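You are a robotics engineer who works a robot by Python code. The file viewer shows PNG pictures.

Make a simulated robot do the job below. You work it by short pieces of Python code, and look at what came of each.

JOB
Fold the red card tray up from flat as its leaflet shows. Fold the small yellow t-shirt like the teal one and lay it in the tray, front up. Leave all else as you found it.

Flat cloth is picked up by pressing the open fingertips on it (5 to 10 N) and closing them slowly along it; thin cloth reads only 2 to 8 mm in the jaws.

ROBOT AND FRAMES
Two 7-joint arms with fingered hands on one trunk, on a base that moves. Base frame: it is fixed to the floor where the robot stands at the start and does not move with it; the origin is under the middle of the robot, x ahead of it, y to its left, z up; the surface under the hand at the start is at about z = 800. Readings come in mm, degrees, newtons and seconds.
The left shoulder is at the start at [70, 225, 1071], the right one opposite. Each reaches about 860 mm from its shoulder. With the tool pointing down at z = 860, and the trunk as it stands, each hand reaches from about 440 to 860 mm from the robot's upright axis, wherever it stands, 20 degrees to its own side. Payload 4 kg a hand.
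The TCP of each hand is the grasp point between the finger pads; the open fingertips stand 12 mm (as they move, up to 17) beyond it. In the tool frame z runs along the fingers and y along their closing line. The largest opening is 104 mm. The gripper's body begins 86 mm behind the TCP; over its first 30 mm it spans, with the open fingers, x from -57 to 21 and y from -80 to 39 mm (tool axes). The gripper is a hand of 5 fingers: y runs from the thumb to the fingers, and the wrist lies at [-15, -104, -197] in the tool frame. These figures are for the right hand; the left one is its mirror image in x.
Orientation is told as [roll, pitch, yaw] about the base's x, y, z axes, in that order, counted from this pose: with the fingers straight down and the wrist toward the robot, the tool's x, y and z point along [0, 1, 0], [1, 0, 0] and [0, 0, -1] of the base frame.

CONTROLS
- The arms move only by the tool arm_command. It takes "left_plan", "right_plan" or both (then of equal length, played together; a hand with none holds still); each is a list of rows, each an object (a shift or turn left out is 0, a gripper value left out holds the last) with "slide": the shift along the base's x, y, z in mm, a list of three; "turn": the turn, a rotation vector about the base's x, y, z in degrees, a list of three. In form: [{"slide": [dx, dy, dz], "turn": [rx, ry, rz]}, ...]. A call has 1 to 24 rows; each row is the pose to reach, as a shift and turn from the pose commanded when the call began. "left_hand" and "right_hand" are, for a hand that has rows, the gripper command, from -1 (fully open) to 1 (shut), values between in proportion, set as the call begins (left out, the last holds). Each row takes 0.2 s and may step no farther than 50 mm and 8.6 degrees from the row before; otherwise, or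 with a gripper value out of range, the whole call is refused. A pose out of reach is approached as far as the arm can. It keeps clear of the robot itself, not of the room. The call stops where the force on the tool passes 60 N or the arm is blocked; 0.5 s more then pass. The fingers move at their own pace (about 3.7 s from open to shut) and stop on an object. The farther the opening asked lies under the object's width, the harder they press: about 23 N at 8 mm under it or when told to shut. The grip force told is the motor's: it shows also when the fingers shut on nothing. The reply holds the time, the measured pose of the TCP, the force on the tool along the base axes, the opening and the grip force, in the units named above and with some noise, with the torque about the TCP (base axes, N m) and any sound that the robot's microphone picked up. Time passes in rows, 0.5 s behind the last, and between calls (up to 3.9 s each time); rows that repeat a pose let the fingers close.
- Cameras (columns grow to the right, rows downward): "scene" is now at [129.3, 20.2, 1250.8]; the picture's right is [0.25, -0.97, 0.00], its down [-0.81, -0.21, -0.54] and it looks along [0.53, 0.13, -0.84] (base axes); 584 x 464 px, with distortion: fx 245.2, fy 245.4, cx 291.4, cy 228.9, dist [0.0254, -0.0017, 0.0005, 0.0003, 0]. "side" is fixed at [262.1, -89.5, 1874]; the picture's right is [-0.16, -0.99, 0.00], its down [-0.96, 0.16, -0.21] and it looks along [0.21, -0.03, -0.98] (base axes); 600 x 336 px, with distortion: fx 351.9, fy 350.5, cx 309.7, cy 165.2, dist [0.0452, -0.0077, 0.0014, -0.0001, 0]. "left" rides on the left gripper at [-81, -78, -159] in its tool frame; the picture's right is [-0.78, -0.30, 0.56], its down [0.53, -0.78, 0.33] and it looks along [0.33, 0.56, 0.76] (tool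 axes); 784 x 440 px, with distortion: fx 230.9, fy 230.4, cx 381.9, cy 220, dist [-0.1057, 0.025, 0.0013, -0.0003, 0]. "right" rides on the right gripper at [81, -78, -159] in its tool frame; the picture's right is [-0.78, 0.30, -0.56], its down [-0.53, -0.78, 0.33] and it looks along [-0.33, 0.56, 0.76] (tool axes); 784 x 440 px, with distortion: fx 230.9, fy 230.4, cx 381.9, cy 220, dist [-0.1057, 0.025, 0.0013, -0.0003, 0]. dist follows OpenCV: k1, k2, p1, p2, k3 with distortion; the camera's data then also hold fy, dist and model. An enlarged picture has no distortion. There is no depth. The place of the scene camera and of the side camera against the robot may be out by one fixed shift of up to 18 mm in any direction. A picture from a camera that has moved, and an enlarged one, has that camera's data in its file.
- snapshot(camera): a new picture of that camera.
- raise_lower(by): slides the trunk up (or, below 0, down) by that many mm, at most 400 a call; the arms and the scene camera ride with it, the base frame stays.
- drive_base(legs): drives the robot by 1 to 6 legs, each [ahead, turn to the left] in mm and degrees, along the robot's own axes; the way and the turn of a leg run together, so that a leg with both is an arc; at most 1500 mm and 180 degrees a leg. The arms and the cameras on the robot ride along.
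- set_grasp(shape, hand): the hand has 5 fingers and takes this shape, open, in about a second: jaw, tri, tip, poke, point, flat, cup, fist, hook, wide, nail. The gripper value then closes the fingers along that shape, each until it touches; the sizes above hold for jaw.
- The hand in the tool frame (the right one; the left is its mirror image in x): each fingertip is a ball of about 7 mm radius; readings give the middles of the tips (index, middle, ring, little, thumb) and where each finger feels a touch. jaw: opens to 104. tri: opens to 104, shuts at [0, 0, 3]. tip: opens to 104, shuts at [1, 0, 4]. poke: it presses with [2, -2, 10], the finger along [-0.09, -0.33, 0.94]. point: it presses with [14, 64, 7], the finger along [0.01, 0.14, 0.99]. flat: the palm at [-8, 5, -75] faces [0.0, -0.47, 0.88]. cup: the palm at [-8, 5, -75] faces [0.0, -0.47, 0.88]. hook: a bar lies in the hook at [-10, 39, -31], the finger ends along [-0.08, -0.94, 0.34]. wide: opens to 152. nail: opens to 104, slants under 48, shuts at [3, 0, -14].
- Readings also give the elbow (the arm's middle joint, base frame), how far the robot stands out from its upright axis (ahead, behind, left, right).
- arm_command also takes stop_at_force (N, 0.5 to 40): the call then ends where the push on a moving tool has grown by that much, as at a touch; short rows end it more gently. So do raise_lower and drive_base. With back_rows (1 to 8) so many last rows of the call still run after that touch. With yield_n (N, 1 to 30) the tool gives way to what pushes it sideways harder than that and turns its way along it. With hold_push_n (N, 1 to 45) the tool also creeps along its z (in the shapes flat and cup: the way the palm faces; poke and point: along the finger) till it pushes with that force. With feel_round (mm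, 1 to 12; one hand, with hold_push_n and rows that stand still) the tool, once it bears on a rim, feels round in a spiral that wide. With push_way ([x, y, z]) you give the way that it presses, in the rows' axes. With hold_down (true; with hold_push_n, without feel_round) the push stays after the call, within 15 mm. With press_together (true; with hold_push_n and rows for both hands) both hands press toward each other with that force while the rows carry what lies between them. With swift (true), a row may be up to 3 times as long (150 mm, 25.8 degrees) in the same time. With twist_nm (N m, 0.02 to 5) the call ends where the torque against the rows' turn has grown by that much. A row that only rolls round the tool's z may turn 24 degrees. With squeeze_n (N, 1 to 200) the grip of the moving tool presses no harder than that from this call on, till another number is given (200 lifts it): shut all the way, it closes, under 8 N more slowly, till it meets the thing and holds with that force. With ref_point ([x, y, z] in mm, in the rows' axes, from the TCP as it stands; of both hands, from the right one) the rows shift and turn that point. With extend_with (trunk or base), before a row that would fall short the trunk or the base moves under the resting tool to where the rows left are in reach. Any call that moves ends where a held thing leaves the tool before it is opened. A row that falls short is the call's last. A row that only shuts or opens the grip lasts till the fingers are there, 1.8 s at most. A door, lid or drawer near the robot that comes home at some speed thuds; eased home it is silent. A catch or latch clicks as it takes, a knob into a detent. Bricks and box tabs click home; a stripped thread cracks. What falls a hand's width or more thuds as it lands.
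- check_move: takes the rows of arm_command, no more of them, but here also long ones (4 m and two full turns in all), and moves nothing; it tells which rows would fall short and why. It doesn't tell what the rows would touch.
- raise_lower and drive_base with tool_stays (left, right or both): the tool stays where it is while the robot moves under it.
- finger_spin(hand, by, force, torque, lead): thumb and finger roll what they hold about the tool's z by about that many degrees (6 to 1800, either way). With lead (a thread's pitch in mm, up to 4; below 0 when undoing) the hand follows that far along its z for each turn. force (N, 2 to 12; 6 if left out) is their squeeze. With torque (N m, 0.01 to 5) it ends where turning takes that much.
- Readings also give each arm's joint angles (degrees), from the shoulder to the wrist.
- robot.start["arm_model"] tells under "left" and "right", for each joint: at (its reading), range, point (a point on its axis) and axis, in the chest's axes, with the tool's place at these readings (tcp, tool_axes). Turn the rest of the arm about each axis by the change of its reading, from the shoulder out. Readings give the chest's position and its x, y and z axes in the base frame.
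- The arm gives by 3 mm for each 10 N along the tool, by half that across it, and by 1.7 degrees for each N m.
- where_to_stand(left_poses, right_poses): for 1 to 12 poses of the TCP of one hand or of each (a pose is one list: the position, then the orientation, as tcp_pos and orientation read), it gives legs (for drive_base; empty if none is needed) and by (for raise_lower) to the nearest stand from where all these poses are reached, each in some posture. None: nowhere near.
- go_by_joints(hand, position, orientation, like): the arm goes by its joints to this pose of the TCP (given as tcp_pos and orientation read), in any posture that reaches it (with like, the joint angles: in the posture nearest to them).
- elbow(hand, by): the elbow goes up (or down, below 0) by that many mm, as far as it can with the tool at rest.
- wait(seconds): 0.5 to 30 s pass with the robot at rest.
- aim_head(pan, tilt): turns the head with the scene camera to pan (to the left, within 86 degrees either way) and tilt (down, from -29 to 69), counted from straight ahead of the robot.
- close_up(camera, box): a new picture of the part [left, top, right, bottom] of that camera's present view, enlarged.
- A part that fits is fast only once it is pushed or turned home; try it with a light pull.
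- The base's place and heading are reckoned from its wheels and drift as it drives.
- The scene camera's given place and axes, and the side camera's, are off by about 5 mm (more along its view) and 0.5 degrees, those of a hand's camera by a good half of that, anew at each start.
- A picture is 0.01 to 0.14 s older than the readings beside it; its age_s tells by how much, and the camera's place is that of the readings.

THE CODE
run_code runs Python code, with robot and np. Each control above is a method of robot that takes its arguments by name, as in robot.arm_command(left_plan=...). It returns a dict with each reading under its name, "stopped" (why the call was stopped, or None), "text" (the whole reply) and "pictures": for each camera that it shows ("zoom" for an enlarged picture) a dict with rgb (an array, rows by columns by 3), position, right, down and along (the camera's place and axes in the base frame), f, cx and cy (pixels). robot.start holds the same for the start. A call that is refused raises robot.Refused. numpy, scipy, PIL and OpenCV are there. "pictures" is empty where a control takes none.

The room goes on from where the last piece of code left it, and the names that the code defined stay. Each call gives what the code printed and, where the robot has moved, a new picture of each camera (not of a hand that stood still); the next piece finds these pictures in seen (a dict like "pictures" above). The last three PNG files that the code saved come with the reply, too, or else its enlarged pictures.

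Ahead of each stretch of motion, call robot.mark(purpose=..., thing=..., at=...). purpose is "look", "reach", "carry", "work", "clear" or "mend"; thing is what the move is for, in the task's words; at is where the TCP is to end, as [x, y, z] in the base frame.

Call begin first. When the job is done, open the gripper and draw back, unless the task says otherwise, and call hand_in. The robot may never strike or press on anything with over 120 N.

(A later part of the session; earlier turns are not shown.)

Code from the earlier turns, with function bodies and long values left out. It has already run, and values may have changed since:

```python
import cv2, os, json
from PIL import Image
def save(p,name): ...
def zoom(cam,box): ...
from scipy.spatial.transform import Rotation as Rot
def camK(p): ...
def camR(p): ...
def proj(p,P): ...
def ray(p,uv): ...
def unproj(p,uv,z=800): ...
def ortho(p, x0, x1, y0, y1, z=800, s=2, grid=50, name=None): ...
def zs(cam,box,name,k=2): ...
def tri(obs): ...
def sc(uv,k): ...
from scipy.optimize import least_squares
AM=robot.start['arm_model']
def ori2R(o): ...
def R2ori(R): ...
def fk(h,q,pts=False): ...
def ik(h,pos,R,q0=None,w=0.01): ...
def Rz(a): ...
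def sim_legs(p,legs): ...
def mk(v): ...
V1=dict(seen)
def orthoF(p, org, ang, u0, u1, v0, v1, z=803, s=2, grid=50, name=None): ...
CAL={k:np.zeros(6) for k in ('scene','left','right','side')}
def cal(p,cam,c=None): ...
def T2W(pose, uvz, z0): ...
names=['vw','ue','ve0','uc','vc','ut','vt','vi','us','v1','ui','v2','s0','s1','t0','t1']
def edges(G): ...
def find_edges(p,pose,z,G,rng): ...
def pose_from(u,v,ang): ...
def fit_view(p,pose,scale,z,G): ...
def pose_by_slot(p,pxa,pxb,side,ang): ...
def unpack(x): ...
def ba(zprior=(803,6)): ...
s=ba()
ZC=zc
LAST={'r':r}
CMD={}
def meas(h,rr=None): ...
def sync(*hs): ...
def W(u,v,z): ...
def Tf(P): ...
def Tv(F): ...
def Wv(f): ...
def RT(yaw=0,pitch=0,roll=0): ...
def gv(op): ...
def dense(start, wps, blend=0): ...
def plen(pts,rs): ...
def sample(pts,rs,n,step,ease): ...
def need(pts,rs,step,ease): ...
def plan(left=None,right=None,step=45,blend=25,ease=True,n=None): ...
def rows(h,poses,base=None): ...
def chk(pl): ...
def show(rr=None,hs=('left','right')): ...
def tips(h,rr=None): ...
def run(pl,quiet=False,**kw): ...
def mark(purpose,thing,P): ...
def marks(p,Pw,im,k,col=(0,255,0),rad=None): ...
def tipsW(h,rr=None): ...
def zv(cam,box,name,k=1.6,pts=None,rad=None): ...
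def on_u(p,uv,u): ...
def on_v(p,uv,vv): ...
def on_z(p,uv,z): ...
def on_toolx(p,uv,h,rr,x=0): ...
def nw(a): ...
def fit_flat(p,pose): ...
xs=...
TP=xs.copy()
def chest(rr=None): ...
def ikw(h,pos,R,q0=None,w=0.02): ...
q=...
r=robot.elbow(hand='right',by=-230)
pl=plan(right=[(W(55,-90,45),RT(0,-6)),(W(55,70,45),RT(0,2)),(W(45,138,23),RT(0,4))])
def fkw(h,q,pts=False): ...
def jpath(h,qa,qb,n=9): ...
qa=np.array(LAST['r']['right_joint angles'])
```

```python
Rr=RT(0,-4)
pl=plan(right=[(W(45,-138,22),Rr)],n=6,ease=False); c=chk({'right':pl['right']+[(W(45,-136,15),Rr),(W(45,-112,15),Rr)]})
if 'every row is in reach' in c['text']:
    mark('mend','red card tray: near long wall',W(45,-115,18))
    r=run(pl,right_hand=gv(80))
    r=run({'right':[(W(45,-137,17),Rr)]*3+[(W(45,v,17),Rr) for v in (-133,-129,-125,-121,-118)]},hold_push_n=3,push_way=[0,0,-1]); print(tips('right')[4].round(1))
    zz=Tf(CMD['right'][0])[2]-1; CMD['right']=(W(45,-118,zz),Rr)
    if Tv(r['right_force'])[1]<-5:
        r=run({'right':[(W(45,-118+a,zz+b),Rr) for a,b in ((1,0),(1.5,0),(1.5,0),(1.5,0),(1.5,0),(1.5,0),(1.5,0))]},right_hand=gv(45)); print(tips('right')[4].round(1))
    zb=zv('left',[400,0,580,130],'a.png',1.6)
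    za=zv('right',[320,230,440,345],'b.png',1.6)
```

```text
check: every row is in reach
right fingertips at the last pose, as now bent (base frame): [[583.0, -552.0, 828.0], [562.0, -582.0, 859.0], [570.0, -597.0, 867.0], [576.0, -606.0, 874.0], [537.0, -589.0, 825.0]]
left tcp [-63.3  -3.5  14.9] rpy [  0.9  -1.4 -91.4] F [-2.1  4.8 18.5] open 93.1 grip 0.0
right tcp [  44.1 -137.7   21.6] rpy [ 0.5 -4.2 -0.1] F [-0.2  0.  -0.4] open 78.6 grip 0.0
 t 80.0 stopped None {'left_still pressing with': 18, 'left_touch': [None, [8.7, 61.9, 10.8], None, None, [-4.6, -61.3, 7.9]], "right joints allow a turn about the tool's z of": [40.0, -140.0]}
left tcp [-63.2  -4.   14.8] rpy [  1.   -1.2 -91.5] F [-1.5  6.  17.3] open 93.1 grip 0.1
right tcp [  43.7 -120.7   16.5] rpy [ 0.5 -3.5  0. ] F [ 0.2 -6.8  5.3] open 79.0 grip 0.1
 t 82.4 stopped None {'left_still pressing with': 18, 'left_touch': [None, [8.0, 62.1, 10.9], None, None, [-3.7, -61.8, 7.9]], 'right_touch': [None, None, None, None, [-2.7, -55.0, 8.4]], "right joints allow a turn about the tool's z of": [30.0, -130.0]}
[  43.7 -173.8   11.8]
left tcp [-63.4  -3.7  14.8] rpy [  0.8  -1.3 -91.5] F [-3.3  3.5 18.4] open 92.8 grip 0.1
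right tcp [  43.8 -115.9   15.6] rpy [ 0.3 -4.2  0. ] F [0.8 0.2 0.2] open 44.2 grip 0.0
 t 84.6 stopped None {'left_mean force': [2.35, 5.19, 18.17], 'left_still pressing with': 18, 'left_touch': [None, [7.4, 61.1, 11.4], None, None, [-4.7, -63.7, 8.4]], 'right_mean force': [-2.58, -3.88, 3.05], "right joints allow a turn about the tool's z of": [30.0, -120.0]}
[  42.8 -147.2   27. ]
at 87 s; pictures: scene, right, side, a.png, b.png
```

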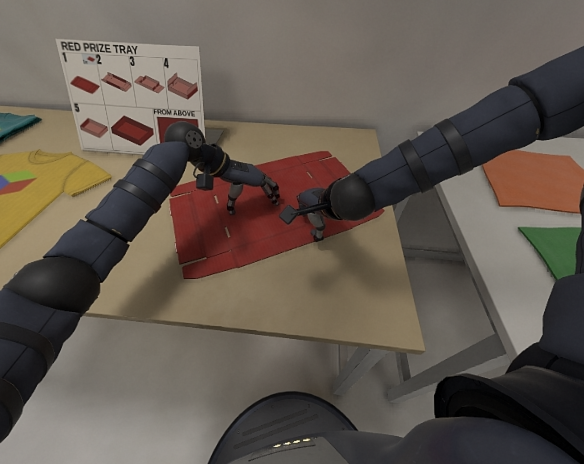

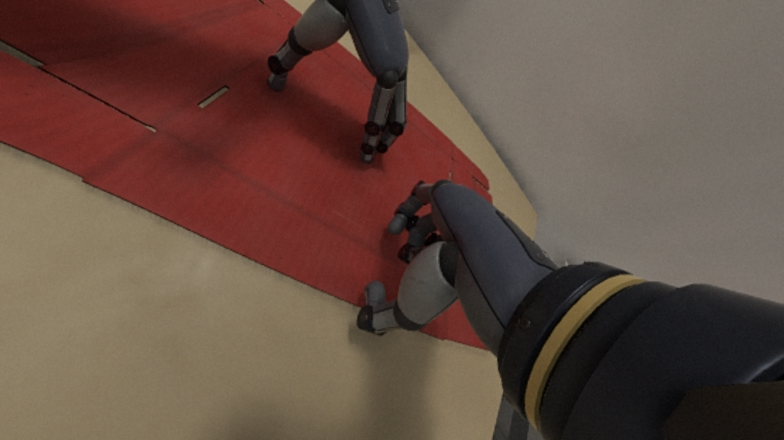

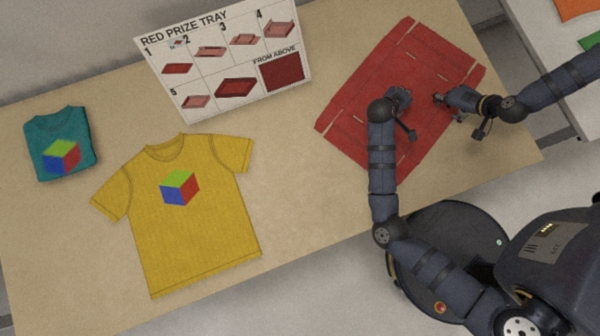

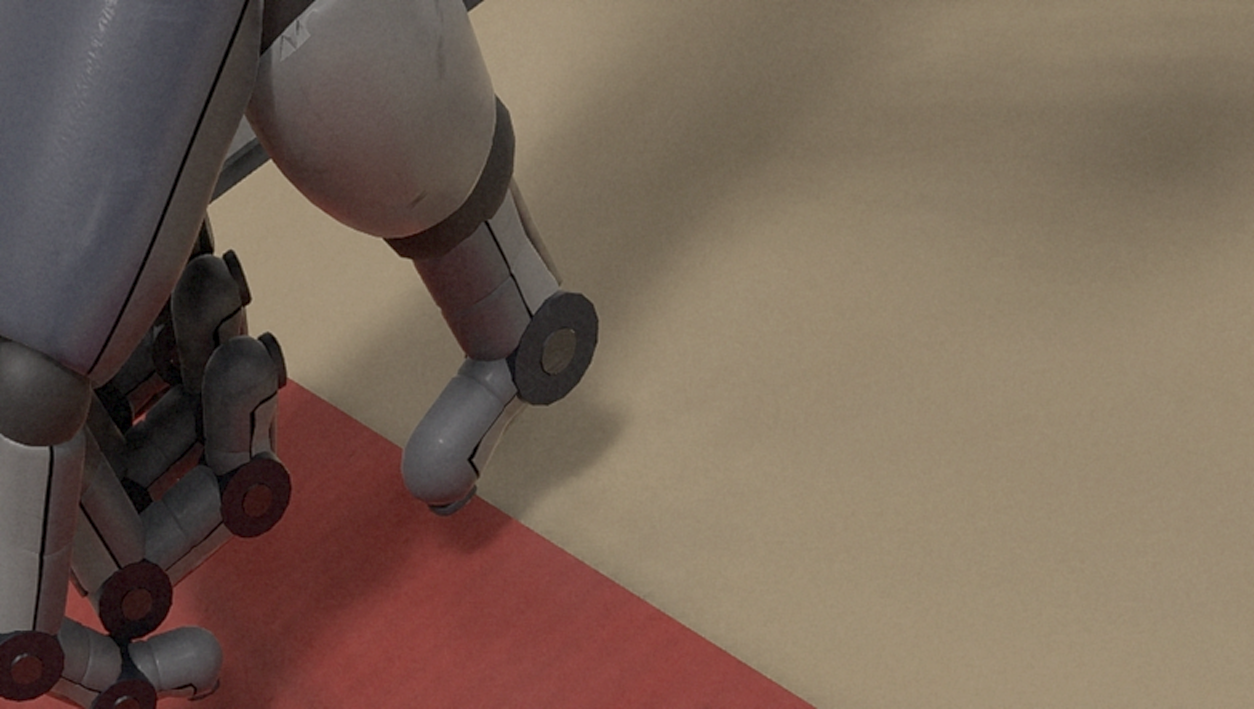

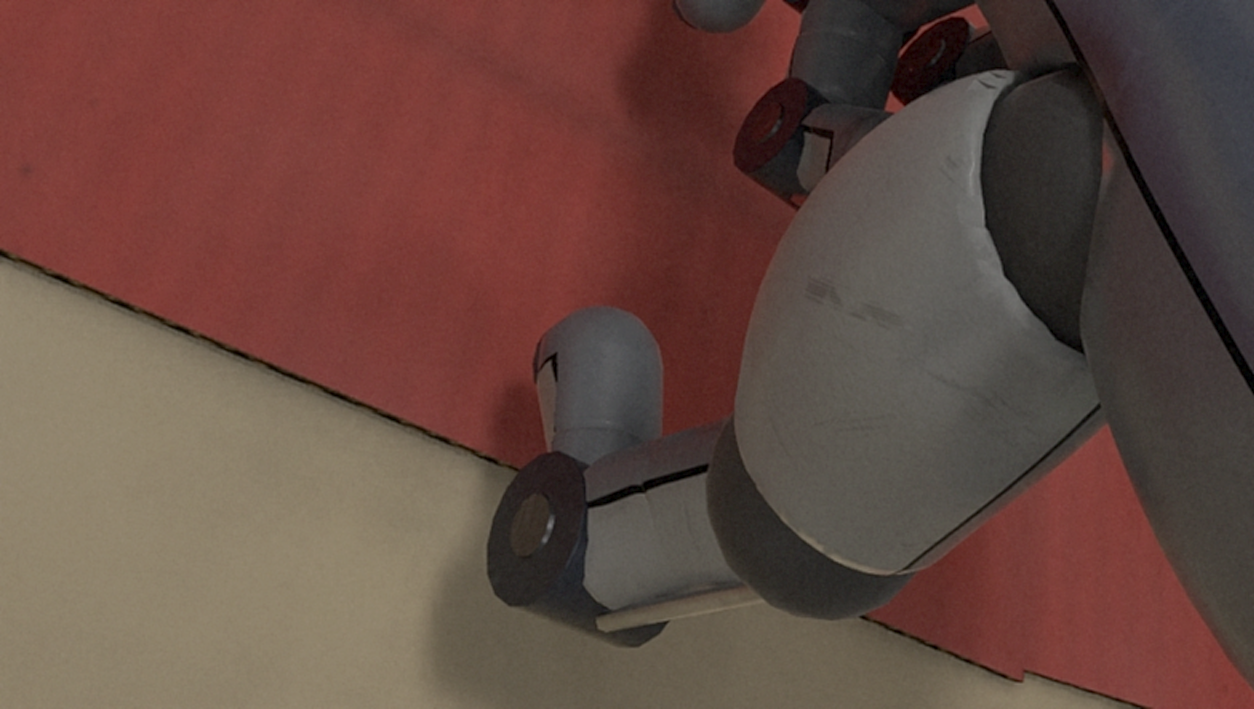

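```python
zA=cal(zoom('scene',[150,110,450,370]),'scene')
best=None
for da in (3,5,7):
    for dv in (5,12):
        x,n,e=fit_flat(zA,[*W(0,dv,0)[:2],TP[2]+da])
        if best is None or n/(e+.1)>best[0]: best=(n/(e+.1),x,n,e)
print(best); TP=best[1].copy(); sync()
im=ortho(zA,250,1000,-950,-150,z=ZC-2.5,s=1.4,grid=50,name='a.png')
show(); print(tips('left').round(0))
print(LAST['r']['robot x, y, heading'])
```

```text
(np.float64(244.40636040036145), array([ 631.89305563, -448.65665742,   42.82317223]), 58, np.float64(0.13730969973527016))
left tcp [-59.5 -20.1  14.8] rpy [  0.8  -1.3 -94.9] F [-3.1  3.7 18.4] open 92.8 grip 0.1
right tcp [  40.8 -138.6   15.6] rpy [ 0.3 -4.2 -3.4] F [0.8 0.2 0.2] open 44.2 grip 0.0
 t 84.6 stopped None {'left_mean force': [2.35, 5.19, 18.17], 'left_still pressing with': 18, 'left_touch': [None, [7.4, 61.1, 11.4], None, None, [-4.7, -63.7, 8.4]], 'right_mean force': [-2.58, -3.88, 3.05], "right joints allow a turn about the tool's z of": [30.0, -120.0]}
[[  -2.  -31.   13.]
 [   0.  -15.   12.]
 [   3.    2.   17.]
 [   0.   17.   36.]
 [-117.  -18.   13.]]
[53.2, -711.1, 35.6]
at 89 s; pictures: a.png
```

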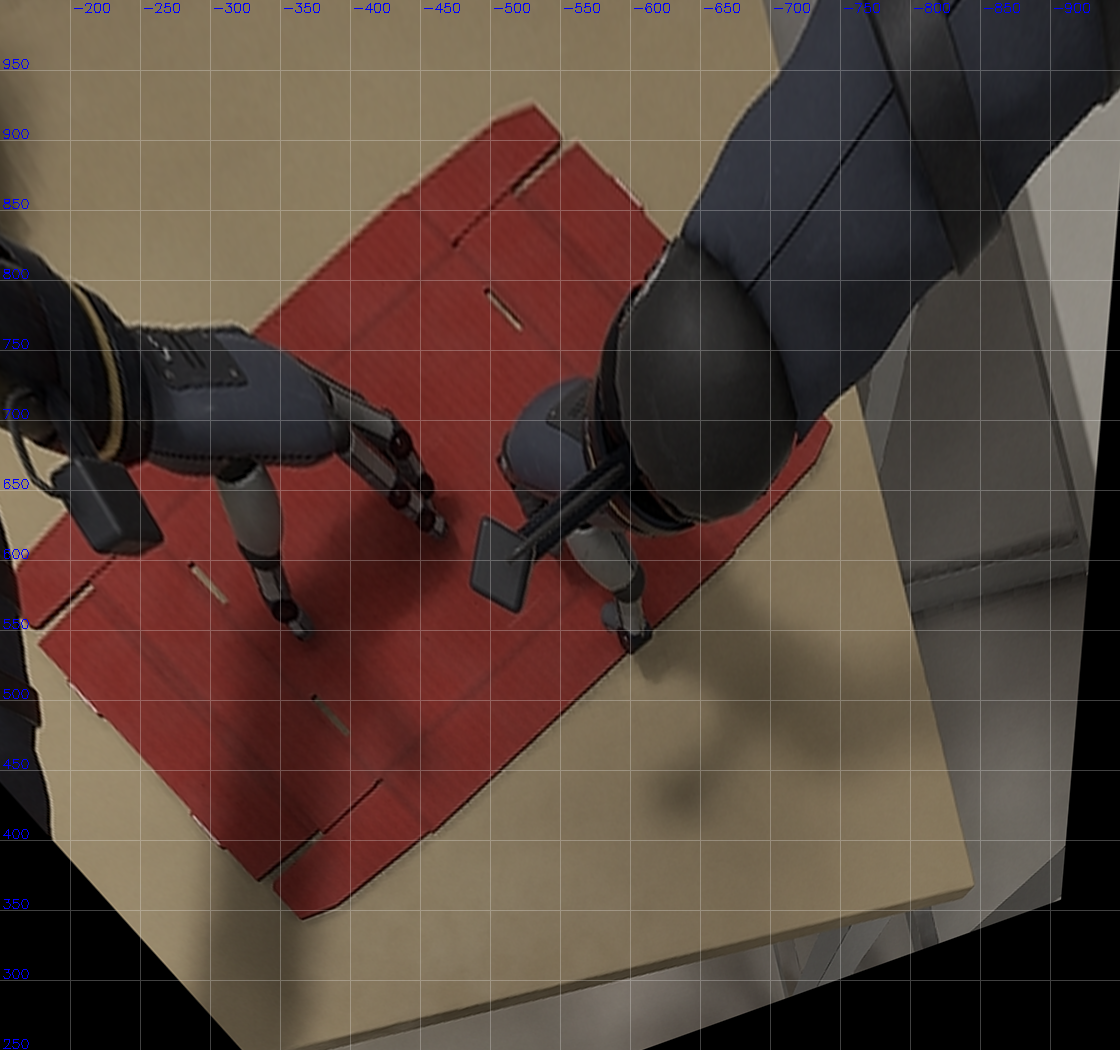

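```python
def RB(x,y,z):   # robot frame -> world, z above card top
    c,A=chest(); p=c+A@np.array([x,y,0]); p[2]=ZC+z; return p
def toRB(P):
    c,A=chest(); p=A.T@(P-c); p[2]=P[2]-ZC; return p
def head(): return LAST['r']['robot x, y, heading'][2]
def selfmotion(h,P,R,q0,dz,steps=25):
    q=np.array(q0,float); c,A=chest(); rg=np.array(AM[h]['range'],float); z0=fk(h,q,True)[2][3][2]
    for t in np.linspace(0,1,steps)[1:]:
        def f(x):
            T,RT_,Pp=fk(h,x,True); return np.r_[T-A.T@(P-c),Rot.from_matrix(RT_@(A.T@R).T).as_rotvec()*200,0.05*(Pp[3][2]-z0-dz*t),0.01*(x-q)]
        q=least_squares(f,np.clip(q,rg[:,0]+.2,rg[:,1]-.2),bounds=(rg[:,0],rg[:,1]),max_nfev=30).x
    return q,fk(h,q,True)[2][3]
q=np.array(LAST['r']['right_joint angles']); print(q,toRB(CMD['right'][0]))
Rr=ori2R([0,-10,head()])
for y in (-250,-300,-350,-400,-450,-500):
    P=RB(440,y,70); q,e=ikw('right',P,Rr,q); q2,el=selfmotion('right',P,Rr,q,-250,12); print(y,q.round(0),fk('right',q,True)[2][3].round(0),'->',q2.round(0),el.round(0))
```

```text
[-58.4 137.8  36.9 127.9  37.9 -50.4 105.4] [ 495.85638    -181.96692      15.62564273]
-250 [-41. 115.  29. 141.  40. -56.  92.] [ 183. -519.  101.] -> [-66. 105.  57. 144.  38. -66.  83.] [ 168. -539.   32.]
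-300 [-36.  96.  27. 141.  41. -58.  71.] [ 110. -552.   25.] -> [-66.  93.  58. 141.  42. -60.  68.] [ 106. -554.    4.]
-350 [-38.  80.  35. 137.  49. -59.  49.] [  55. -552.  -45.] -> [  10.   22.   25.  137.   33. -105.    1.] [ 142. -357. -294.]
-400 [-40.  72.  42. 131.  56. -59.  33.] [  24. -543.  -77.] -> [  18.   14.   37.  131.   30. -111.  -18.] [ 182. -317. -297.]
-450 [-41.  68.  47. 124.  64. -58.  20.] [   7. -536.  -92.] -> [  19.   18.   43.  124.   34. -110.  -22.] [ 183. -342. -288.]
-500 [-41.  66.  51. 116.  71. -57.   8.] [   1. -533.  -99.] -> [  20.   23.   47.  116.   37. -108.  -27.] [ 184. -368. -275.]
at 89 s; pictures: none, as the robot has not moved
```

```python
Rr=ori2R([0,-12,head()])
pl=plan(right=[(RB(455,-230,50),ori2R([0,-7,head()])),(RB(435,-400,60),Rr)]); chk(pl)
mark('mend','red card tray: near long wall',RB(435,-400,60))
r=run(pl); print(r['right_joint angles'],r['right_elbow'])
```

```text
check: every row is in reach
right fingertips at the last pose, as now bent (base frame): [[656.0, -770.0, 877.0], [630.0, -801.0, 903.0], [635.0, -816.0, 910.0], [639.0, -828.0, 916.0], [609.0, -804.0, 865.0]]
left tcp [-60.  -20.5  15.1] rpy [  0.7  -1.2 -95. ] F [-0.9  1.4 18.8] open 93.7 grip 0.1
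right tcp [ 249.2 -226.8   59.7] rpy [  0.1 -11.6  -7.2] F [0.7 0.2 0. ] open 44.3 grip 0.1
 t 93.6 stopped None {'left_still pressing with': 18, 'left_touch': [None, [7.2, 62.1, 10.8], None, None, [-4.5, -61.9, 9.4]], "right joints allow a turn about the tool's z of": [70.0, -210.0]}
[-32.0, 64.8, 36.4, 132.2, 53.4, -61.5, 28.5] [369.0, -1134.0, 952.0]
at 94 s; pictures: scene, right, side
```

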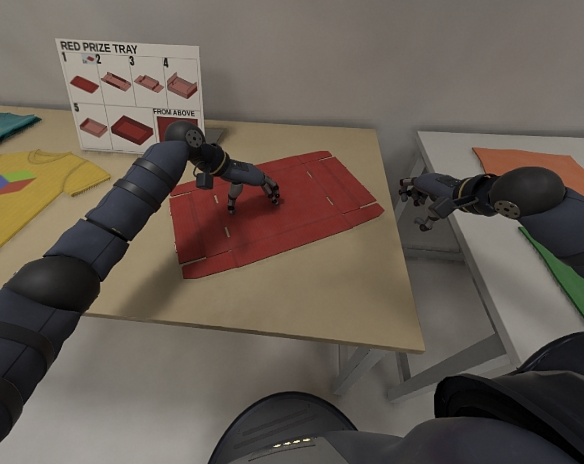

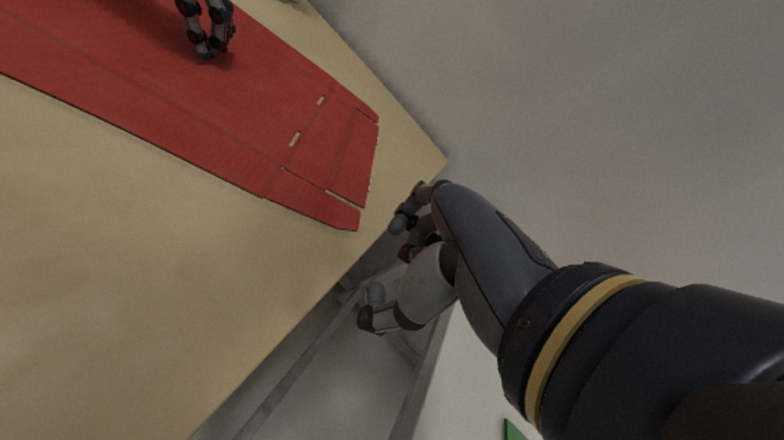

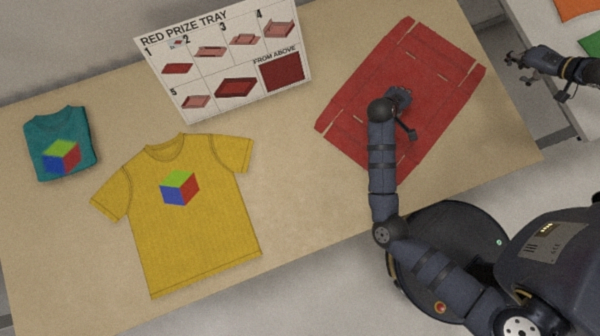

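```python
cs=cal(seen['scene'],'scene'); cr=cal(seen['right'],'right'); cr1=cal(V1['right'],'right')
print(tri([(cs,(519.5,227)),(cr1,(441,357))]))
print(tri([(cs,(519.5,227)),(cr,(505,419))]))
X,_=tri([(cs,(519.5,227)),(cr1,(441,357))])
for uv in ((418,131),(450,222),(500,335),(515,362)): print(uv,unproj(cs,[uv],X[2]).round(0))
```

```text
(array([  734.91637557, -1050.44670497,   804.5955276 ]), [1.4, 1.4])
(array([  745.06395143, -1058.88757148,   796.42085529]), [0.4, 0.4])
(418, 131) [[1145. -813.  805.]]
(450, 222) [[ 698. -898.  805.]]
(500, 335) [[ 436. -963.  805.]]
(515, 362) [[ 397. -978.  805.]]
at 94 s; pictures: none, as the robot has not moved
```

```python
TGT=np.array([675.5,-634.2,13.5])
def carry_pose(h,pa,pb,start):
    # pose of a tool that rides with the blank from pose pa to pose pb
    R=Rz(pb[2]-pa[2]); p=R@(start[0]-np.array([pa[0],pa[1],0]))+np.array([pb[0],pb[1],0]); return p,R@start[1]
mark('carry','red card tray: slide its end over the table edge',carry_pose('left',TP,TGT,CMD['left'])[0])
r=robot.elbow(hand='right',by=-60); LAST['r']=r; print(r['right_joint angles'],r['right_elbow'])
r=robot.drive_base(legs=[[0,-11.6]],tool_stays='left'); LAST['r']=r; show(r); print(r['robot x, y, heading']); sync()
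st=CMD['left']; TP0=TP.copy()
path=[carry_pose('left',TP0,TP0+(TGT-TP0)*t,st) for t in np.linspace(0,1,13)[1:]]
c=chk({'left':path})
if 'every row is in reach' in c['text']:
    r=run({'left':[st]+path[:5]},hold_push_n=9,hold_down=True)
    exp=TP0+(TGT-TP0)*5/12
    zA=cal(zoom('scene',[130,100,450,370]),'scene'); x,n,e=fit_flat(zA,exp); print(exp,x,n,e)
    orthoF(zA,exp[:2],exp[2],-300,330,-220,220,z=ZC,s=2,grid=20,name='a.png')
```

```text
[-19.8, 55.5, 31.4, 132.1, 52.1, -70.6, 20.8] [363.0, -1107.0, 897.0]
left tcp [-52.6 -23.8  14.6] rpy [  0.4  -0.5 -95.6] F [ 4.8  1.3 16.2] open 92.9 grip 0.1
right tcp [ 319.6 -329.    58.9] rpy [ -0.2 -12.  -19.3] F [ 0.8 -0.9  0.1] open 44.3 grip 0.1
 t 98.9 stopped None {'left_still pressing with': 18, 'left_touch': [None, [7.7, 66.1, 10.5], None, None, [-4.5, -59.9, 9.3]]}
[50.9, -713.5, 23.5]
check: every row is in reach
left fingertips at the last pose, as now bent (base frame): [[640.0, -643.0, 796.0], [657.0, -644.0, 796.0], [673.0, -640.0, 799.0], [688.0, -635.0, 818.0], [629.0, -530.0, 798.0]]
left tcp [  7.6 -49.6  14.4] rpy [   0.5   -0.9 -107.7] F [-3.4  2.7  7.7] open 104.0 grip 0.1
right tcp [ 318.8 -327.9   59.2] rpy [ -0.2 -12.  -19.3] F [0.5 0.4 0.4] open 44.3 grip 0.1
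 t 101.6 stopped None {'left_still pressing with': 9, 'left_touch': [None, [8.5, 67.9, 10.0], None, None, [0.5, -59.0, 7.8]], "left joints allow a turn about the tool's z of": [40.0, -130.0]}
[ 650.06261579 -525.96638349   30.6051838 ] [ 659.42590997 -543.84843077   29.80159946] 4 0.12049724229255654
at 102 s; pictures: scene, right, left, side, a.png
```

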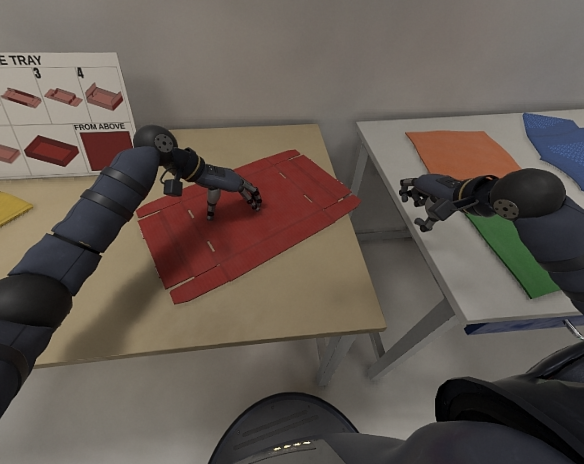

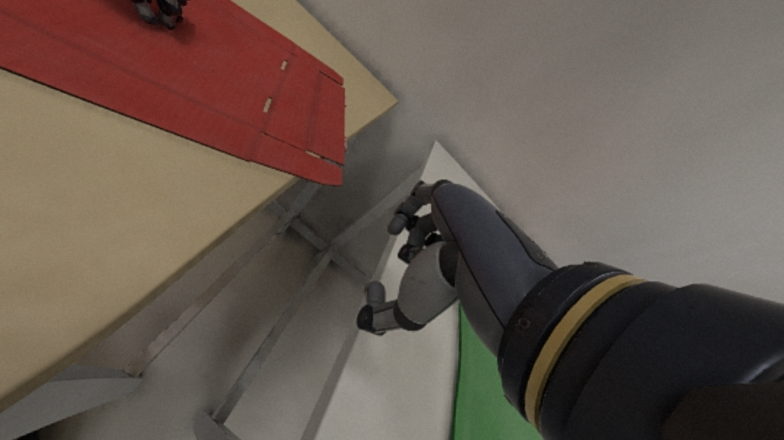

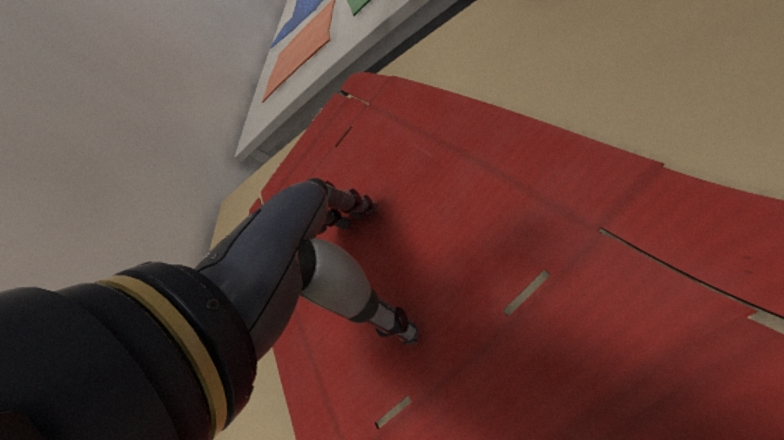

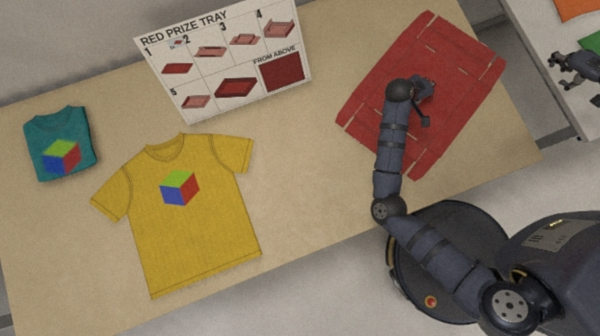

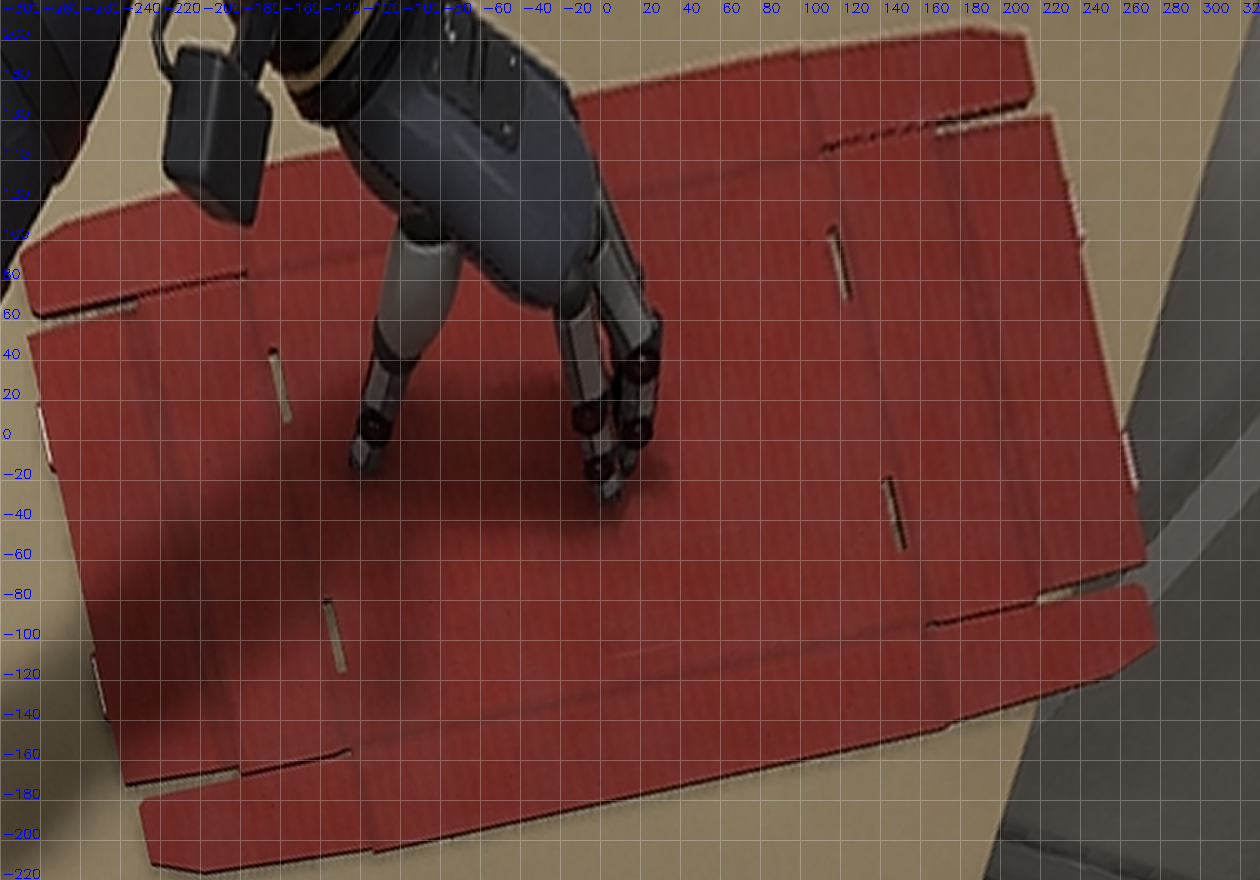

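```python
def fit_ms(p,pose,da=(0,),du=(0,),dv=(0,)):
    best=None
    for a in da:
        for u in du:
            for v in dv:
                w=T2W(pose,[[u,v]],0)[0]
                try: x,n,e=fit_flat(p,[w[0],w[1],pose[2]+a])
                except Exception: continue
                if best is None or n/(e+.3)>best[0]: best=(n/(e+.3),x,n,e)
    return best[1:]
w=T2W(exp,[[-7,-6]],0)[0]
x,n,e=fit_ms(zA,[w[0],w[1],42.6],(0,),(-4,0,4),(-4,0,4)); print(x,n,e); TP=x.copy(); sync()
zR=cal(zoom('right',[100,0,500,330]),'right'); print(fit_flat(zR,TP))
cs=cal(seen['scene'],'scene'); zS=cal(zoom('scene',[300,110,500,360]),'scene')
ortho(zS,300,1000,-1050,-650,z=ZC-2.5,s=1.5,grid=50,name='a.png')
ortho(zR,450,800,-1000,-650,z=ZC-2.5,s=3,grid=25,name='b.png')
print(tips('left').round(0))
```

```text
[ 642.71674719 -522.54645765   42.83344099] 101 0.1738873276800354
(array([ 645.39142704, -522.63792047,   43.05758645]), 58, np.float64(0.4469745807867717))
[[   0.  -31.   12.]
 [  12.  -18.   12.]
 [  12.    1.   16.]
 [  13.   16.   35.]
 [-110.   10.   12.]]
at 102 s; pictures: a.png, b.png
```

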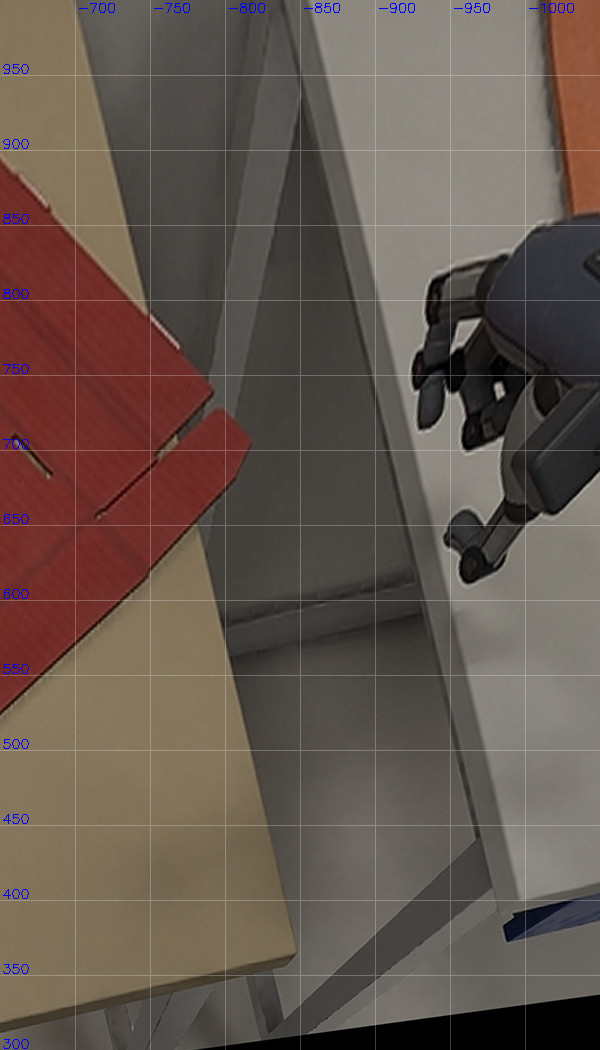

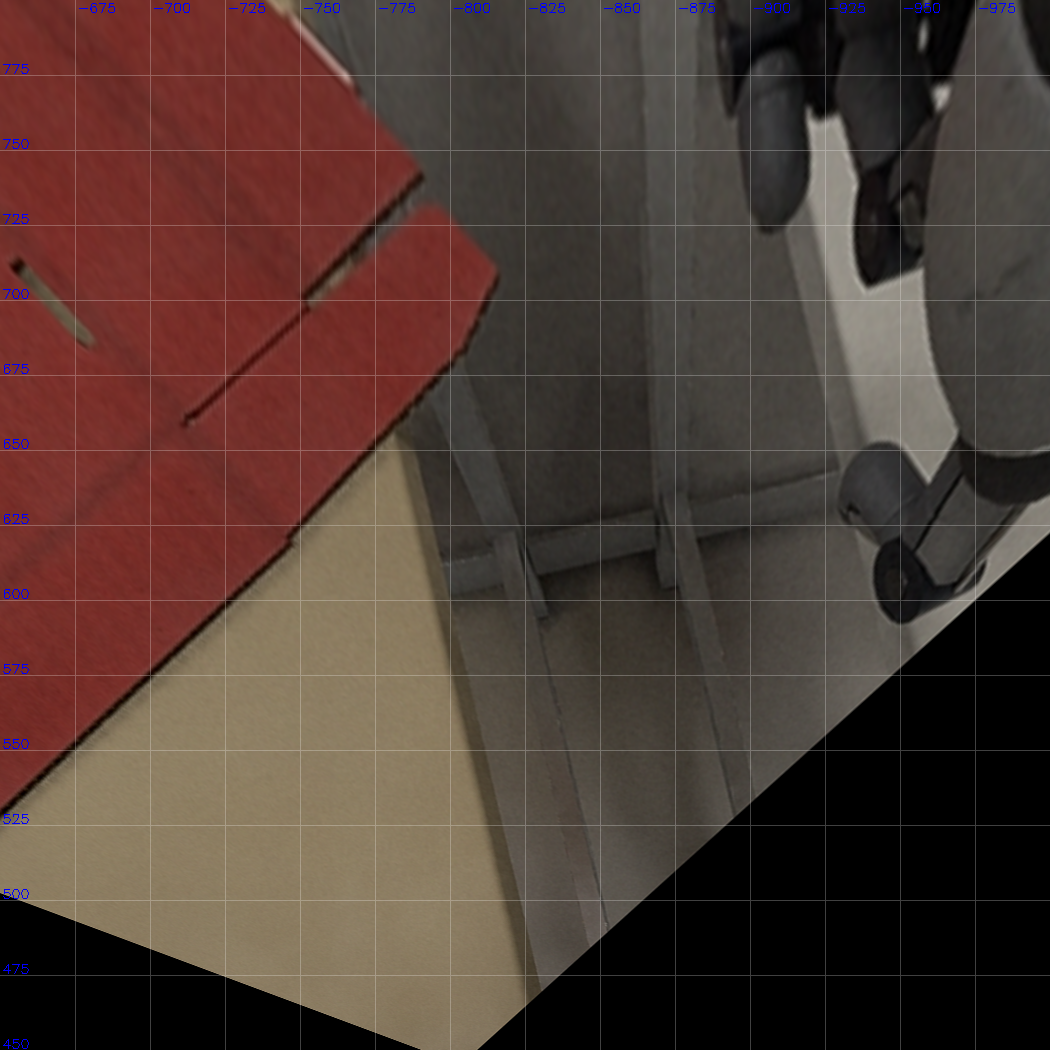

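```python
nrm=np.array([np.sin(np.radians(13.5)),-np.cos(np.radians(13.5)),0]); EDGE=911.6; NEIGH=1059
st=CMD['left']
mark('carry','red card tray: slide its end over the table edge',st[0]+nrm*90)
r=run({'left':[(st[0]+nrm*d,st[1]) for d in (8,24,42,60,76,86,90)]},hold_push_n=9,hold_down=True)
zA=cal(zoom('scene',[160,100,480,370]),'scene'); w=TP[:2]+nrm[:2]*82
x,n,e=fit_ms(zA,[w[0],w[1],TP[2]],(0,),(-6,0,6),(-6,0,6)); print(x,n,e); TP=x.copy(); sync()
zR=cal(zoom('right',[150,0,520,330]),'right'); print(fit_flat(zR,TP))
for P in ((147,-173.6),(257,-156),(262,-114),(0,0)): print(P,round(W(*P,0)@nrm-EDGE,1),round(NEIGH-W(*P,0)@nrm,1))
print(tips('left').round(0))
orthoF(zR,TP[:2],TP[2],20,320,-260,-40,z=ZC,s=4,grid=20,name='a.png')
```

```text
left tcp [ 24.9 -50.7  14.7] rpy [   0.6   -1.3 -107.6] F [-5.3  2.9  8.4] open 97.6 grip 0.0
right tcp [ 257.2 -285.6   59.1] rpy [ -0.3 -12.  -19.3] F [0.5 0.7 0.4] open 44.3 grip 0.1
 t 103.3 stopped None {'left_still pressing with': 9, 'left_touch': [None, [7.8, 64.1, 10.7], None, None, [0.3, -60.7, 7.7]], "left joints allow a turn about the tool's z of": [30.0, -120.0]}
[ 700.39983248 -525.68515343   78.92428399] 5 0.12070944883095436
Traceback (most recent call last):
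  File "code39", line 7, in <module>
    zR=cal(zoom('right',[150,0,520,330]),'right'); print(fit_flat(zR,TP))
                                                         ~~~~~~~~^^^^^^^
  File "code28", line 7, in fit_flat
    ob=find_edges(p,x,ZC,Gf,rng); idx=[i for i,_ in ob]; Wp=unproj(p,[u for _,u in ob],ZC); P,N=edges(Gf)
                                                            ~~~~~~^^^^^^^^^^^^^^^^^^^^^^^^
  File "code3", line 23, in unproj
    v=ray(p,uv); o=np.array(p['position'],float)
  File "code3", line 19, in ray
    n=cv2.undistortPointsIter(np.array(uv,float).reshape(-1,1,2),K,d,None,None,(3,100,1e-9)).reshape(-1,2)
      ~~~~~~~~~~~~~~~~~~~~~~~^^^^^^^^^^^^^^^^^^^^^^^^^^^^^^^^^^^^^^^^^^^^^^^^^^^^^^^^^^^^^^^
cv2.error: OpenCV(4.12.0) /io/opencv/modules/calib3d/src/undistort.dispatch.cpp:347: error: (-215:Assertion failed) CV_IS_MAT(_src) && CV_IS_MAT(_dst) && (_src->rows == 1 || _src->cols == 1) && (_dst->rows == 1 || _dst->cols == 1) && _src->cols + _src->rows - 1 == _dst->rows + _dst->cols - 1 && (CV_MAT_TYPE(_src->type) == CV_32FC2 || CV_MAT_TYPE(_src->type) == CV_64FC2) && (CV_MAT_TYPE(_dst->type) == CV_32FC2 || CV_MAT_TYPE(_dst->type) == CV_64FC2) in function 'cvUndistortPointsInternal'
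at 105 s; pictures: scene, left, side, 109_zoom.png, 110_zoom.png
```

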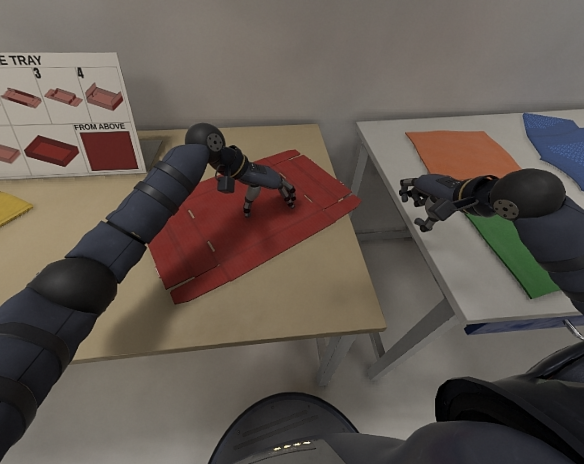

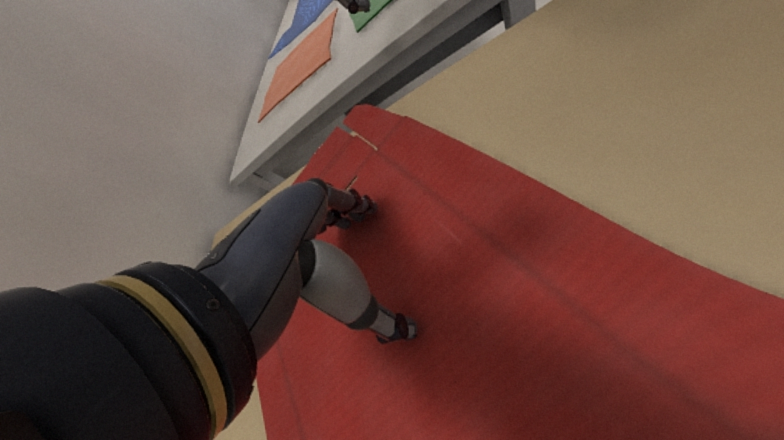

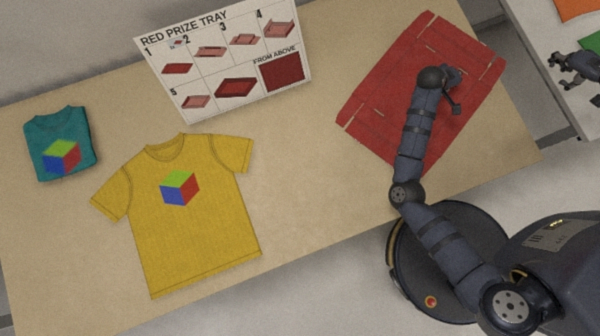

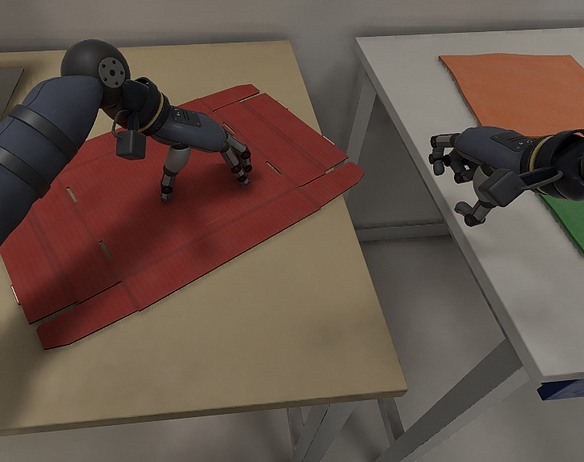

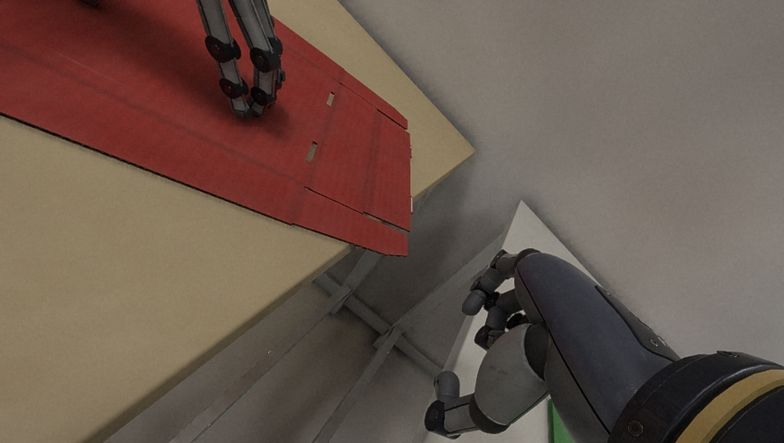

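```python
TP=np.array([642.7,-522.5,42.83]); x,n,e=fit_ms(zA,TP); print(x,n,e); TP=x.copy(); sync()
Rl=RT(-90,-8)
pl=plan(left=[(W(15,-48,26),RT(-104,-2)),(W(-35,-25,29),Rl)],step=30,blend=8)
c=chk({'left':pl['left']+[(W(-35,-25,22),Rl),(W(-35,-25,22)+nrm*90,Rl)]})
if 'every row is in reach' in c['text']:
    mark('mend','red card tray: slide its end over the table edge',W(-35,-25,22)+nrm*88)
    r=run(pl)
    P0=W(-35,-25,25)
    r=run({'left':[(P0,Rl)]*5+[(P0+nrm*d,Rl) for d in (6,18,34,50,66,79,87,90)]},hold_push_n=9,push_way=[0,0,-1],hold_down=True)
    zA=cal(zoom('scene',[160,100,480,370]),'scene')
    res=[]
    for d in (0,20,40,60,75,82,90):
        w=TP[:2]+nrm[:2]*d
        try: res.append((d,)+fit_ms(zA,[w[0],w[1],TP[2]],(-2,0,2)))
        except Exception: pass
    b=max(res,key=lambda t:t[2]); print(b); TP=b[1].copy(); sync()
    for P in ((147,-173.6),(257,-156),(262,-114),(0,0)): print(P,round(W(*P,0)@nrm-EDGE,1),round(NEIGH-W(*P,0)@nrm,1))
    print(tips('left').round(0))
    orthoF(zA,TP[:2],TP[2],-300,330,-220,220,z=ZC,s=2,grid=20,name='a.png')
```

```text
[ 642.97556863 -523.16363145   42.91705791] 48 0.22401771951645616
check: every row is in reach
left fingertips at the last pose, as now bent (base frame): [[657.0, -650.0, 817.0], [669.0, -639.0, 816.0], [682.0, -627.0, 820.0], [690.0, -613.0, 838.0], [583.0, -561.0, 806.0]]
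left tcp [-35.2 -25.8  22.9] rpy [ -0.6  -6.8 -90.1] F [-0.9  0.6 -0.8] open 104.0 grip 0.1
right tcp [ 257.  -285.1   58.4] rpy [ -0.2 -11.9 -19.4] F [ 0.5  1.1 -0.3] open 44.3 grip 0.1
 t 108.9 stopped None {"left joints allow a turn about the tool's z of": [80.0, -180.0]}
left tcp [ 42.2 -69.7  18.8] rpy [ -0.4  -6.1 -90.3] F [-4.1  2.3  9.3] open 101.9 grip 0.1
right tcp [ 256.2 -285.6   58.9] rpy [ -0.2 -12.  -19.4] F [ 0.   0.6 -0.2] open 44.3 grip 0.0
 t 111.9 stopped None {'left_still pressing with': 9, 'left_touch': [None, None, None, None, [-1.5, -61.1, 5.8]], "left joints allow a turn about the tool's z of": [60.0, -90.0]}
(60, array([ 665.64869846, -607.49779304,   44.34131529]), 70, np.float64(0.20438748563338072))
(147, -173.6) 49.7 97.7
(257, -156) 135.1 12.3
(262, -114) 117.9 29.5
(0, 0) -165.5 312.9
[[ 23. -36.  22.]
 [ 24. -19.  21.]
 [ 25.  -1.  25.]
 [ 20.  13.  44.]
 [-94. -28.  11.]]
at 112 s; pictures: scene, left, side, a.png
```

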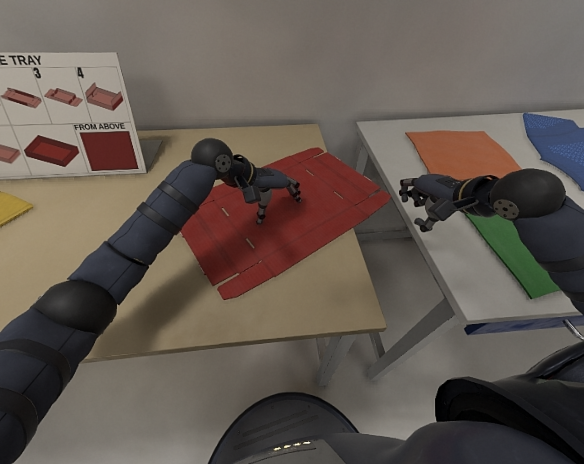

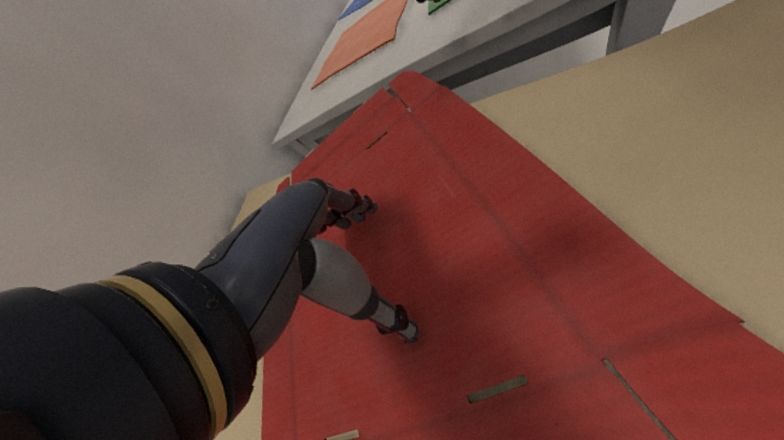

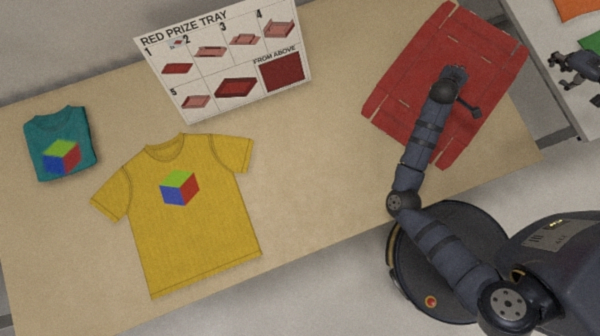

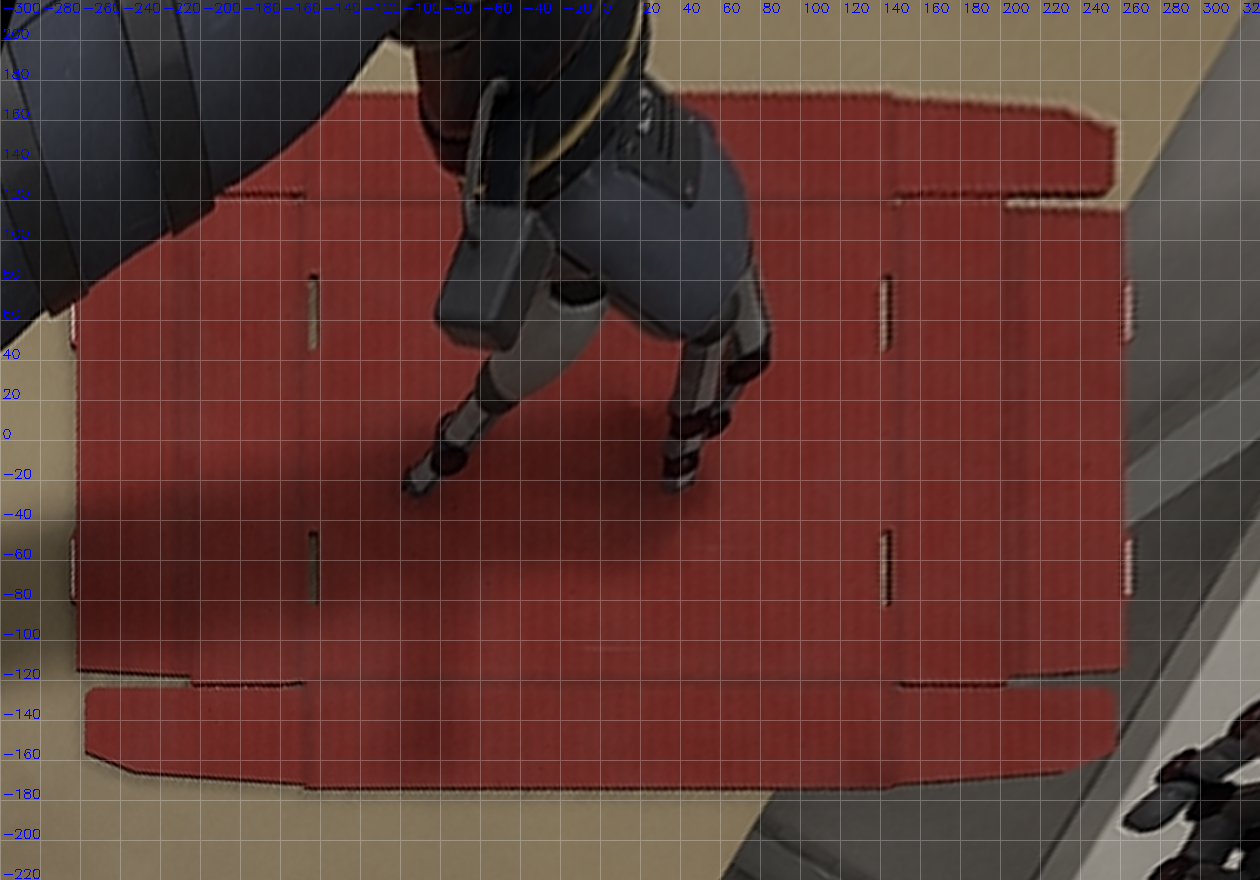

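```python
s2=ba((802.3,0.3)); G2,zc2,poses2,C2=unpack(s2.x)
print(s.cost if hasattr(s,'cost') else None,s2.cost,{k:round(float(v),1) for k,v in zip(names,G2)},zc2,poses2); print({k:v.round(2) for k,v in C2.items()})
# test: left fingertips seen by the right camera and the scene camera
CALold={k:v.copy() for k,v in CAL.items()}
zr_=zoom('right',[150,0,330,110]); zs_=zoom('scene',[240,165,320,230])
for z,cam,n in ((zr_,'right','a.png'),(zs_,'scene','b.png')):
    im=cv2.resize(z['rgb'],None,fx=1.6,fy=1.6,interpolation=cv2.INTER_CUBIC); im=(255*(im/255.)**0.7).astype(np.uint8)
    marks(cal(z,cam,CALold[cam]),tipsW('left')[[0,4]],im,1.6,(0,255,0),7); marks(cal(z,cam,C2[cam]),tipsW('left')[[0,4]],im,1.6,(0,255,255),7); Image.fromarray(im).save(n)
```

```text
26.488879039474153 27.320410663500972 {'vw': 172.6, 'ue': 178.7, 've0': 168.3, 'uc': 230.8, 'vc': 164.7, 'ut': 255.7, 'vt': 154.6, 'vi': 122.9, 'us': 222.0, 'v1': 115.6, 'ui': 260.1, 'v2': 113.7, 's0': 139.8, 's1': 144.7, 't0': 14.7, 't1': 47.8} 802.2687277006872 [array([ 643.97882373, -477.91480827,   37.14479248]), array([ 611.38226476, -470.63728344,   37.69224834])]
{'scene': array([11.71,  2.97, -1.7 , -0.5 , -0.05,  0.17]), 'left': array([ 1.05,  0.21, -5.2 ,  0.  , -0.15,  0.06]), 'right': array([ 2.12,  0.02, -5.97, -0.02, -0.56,  0.06]), 'side': array([12.36,  1.06,  1.  ,  0.25,  0.2 ,  0.25])}
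at 112 s; pictures: a.png, b.png
```

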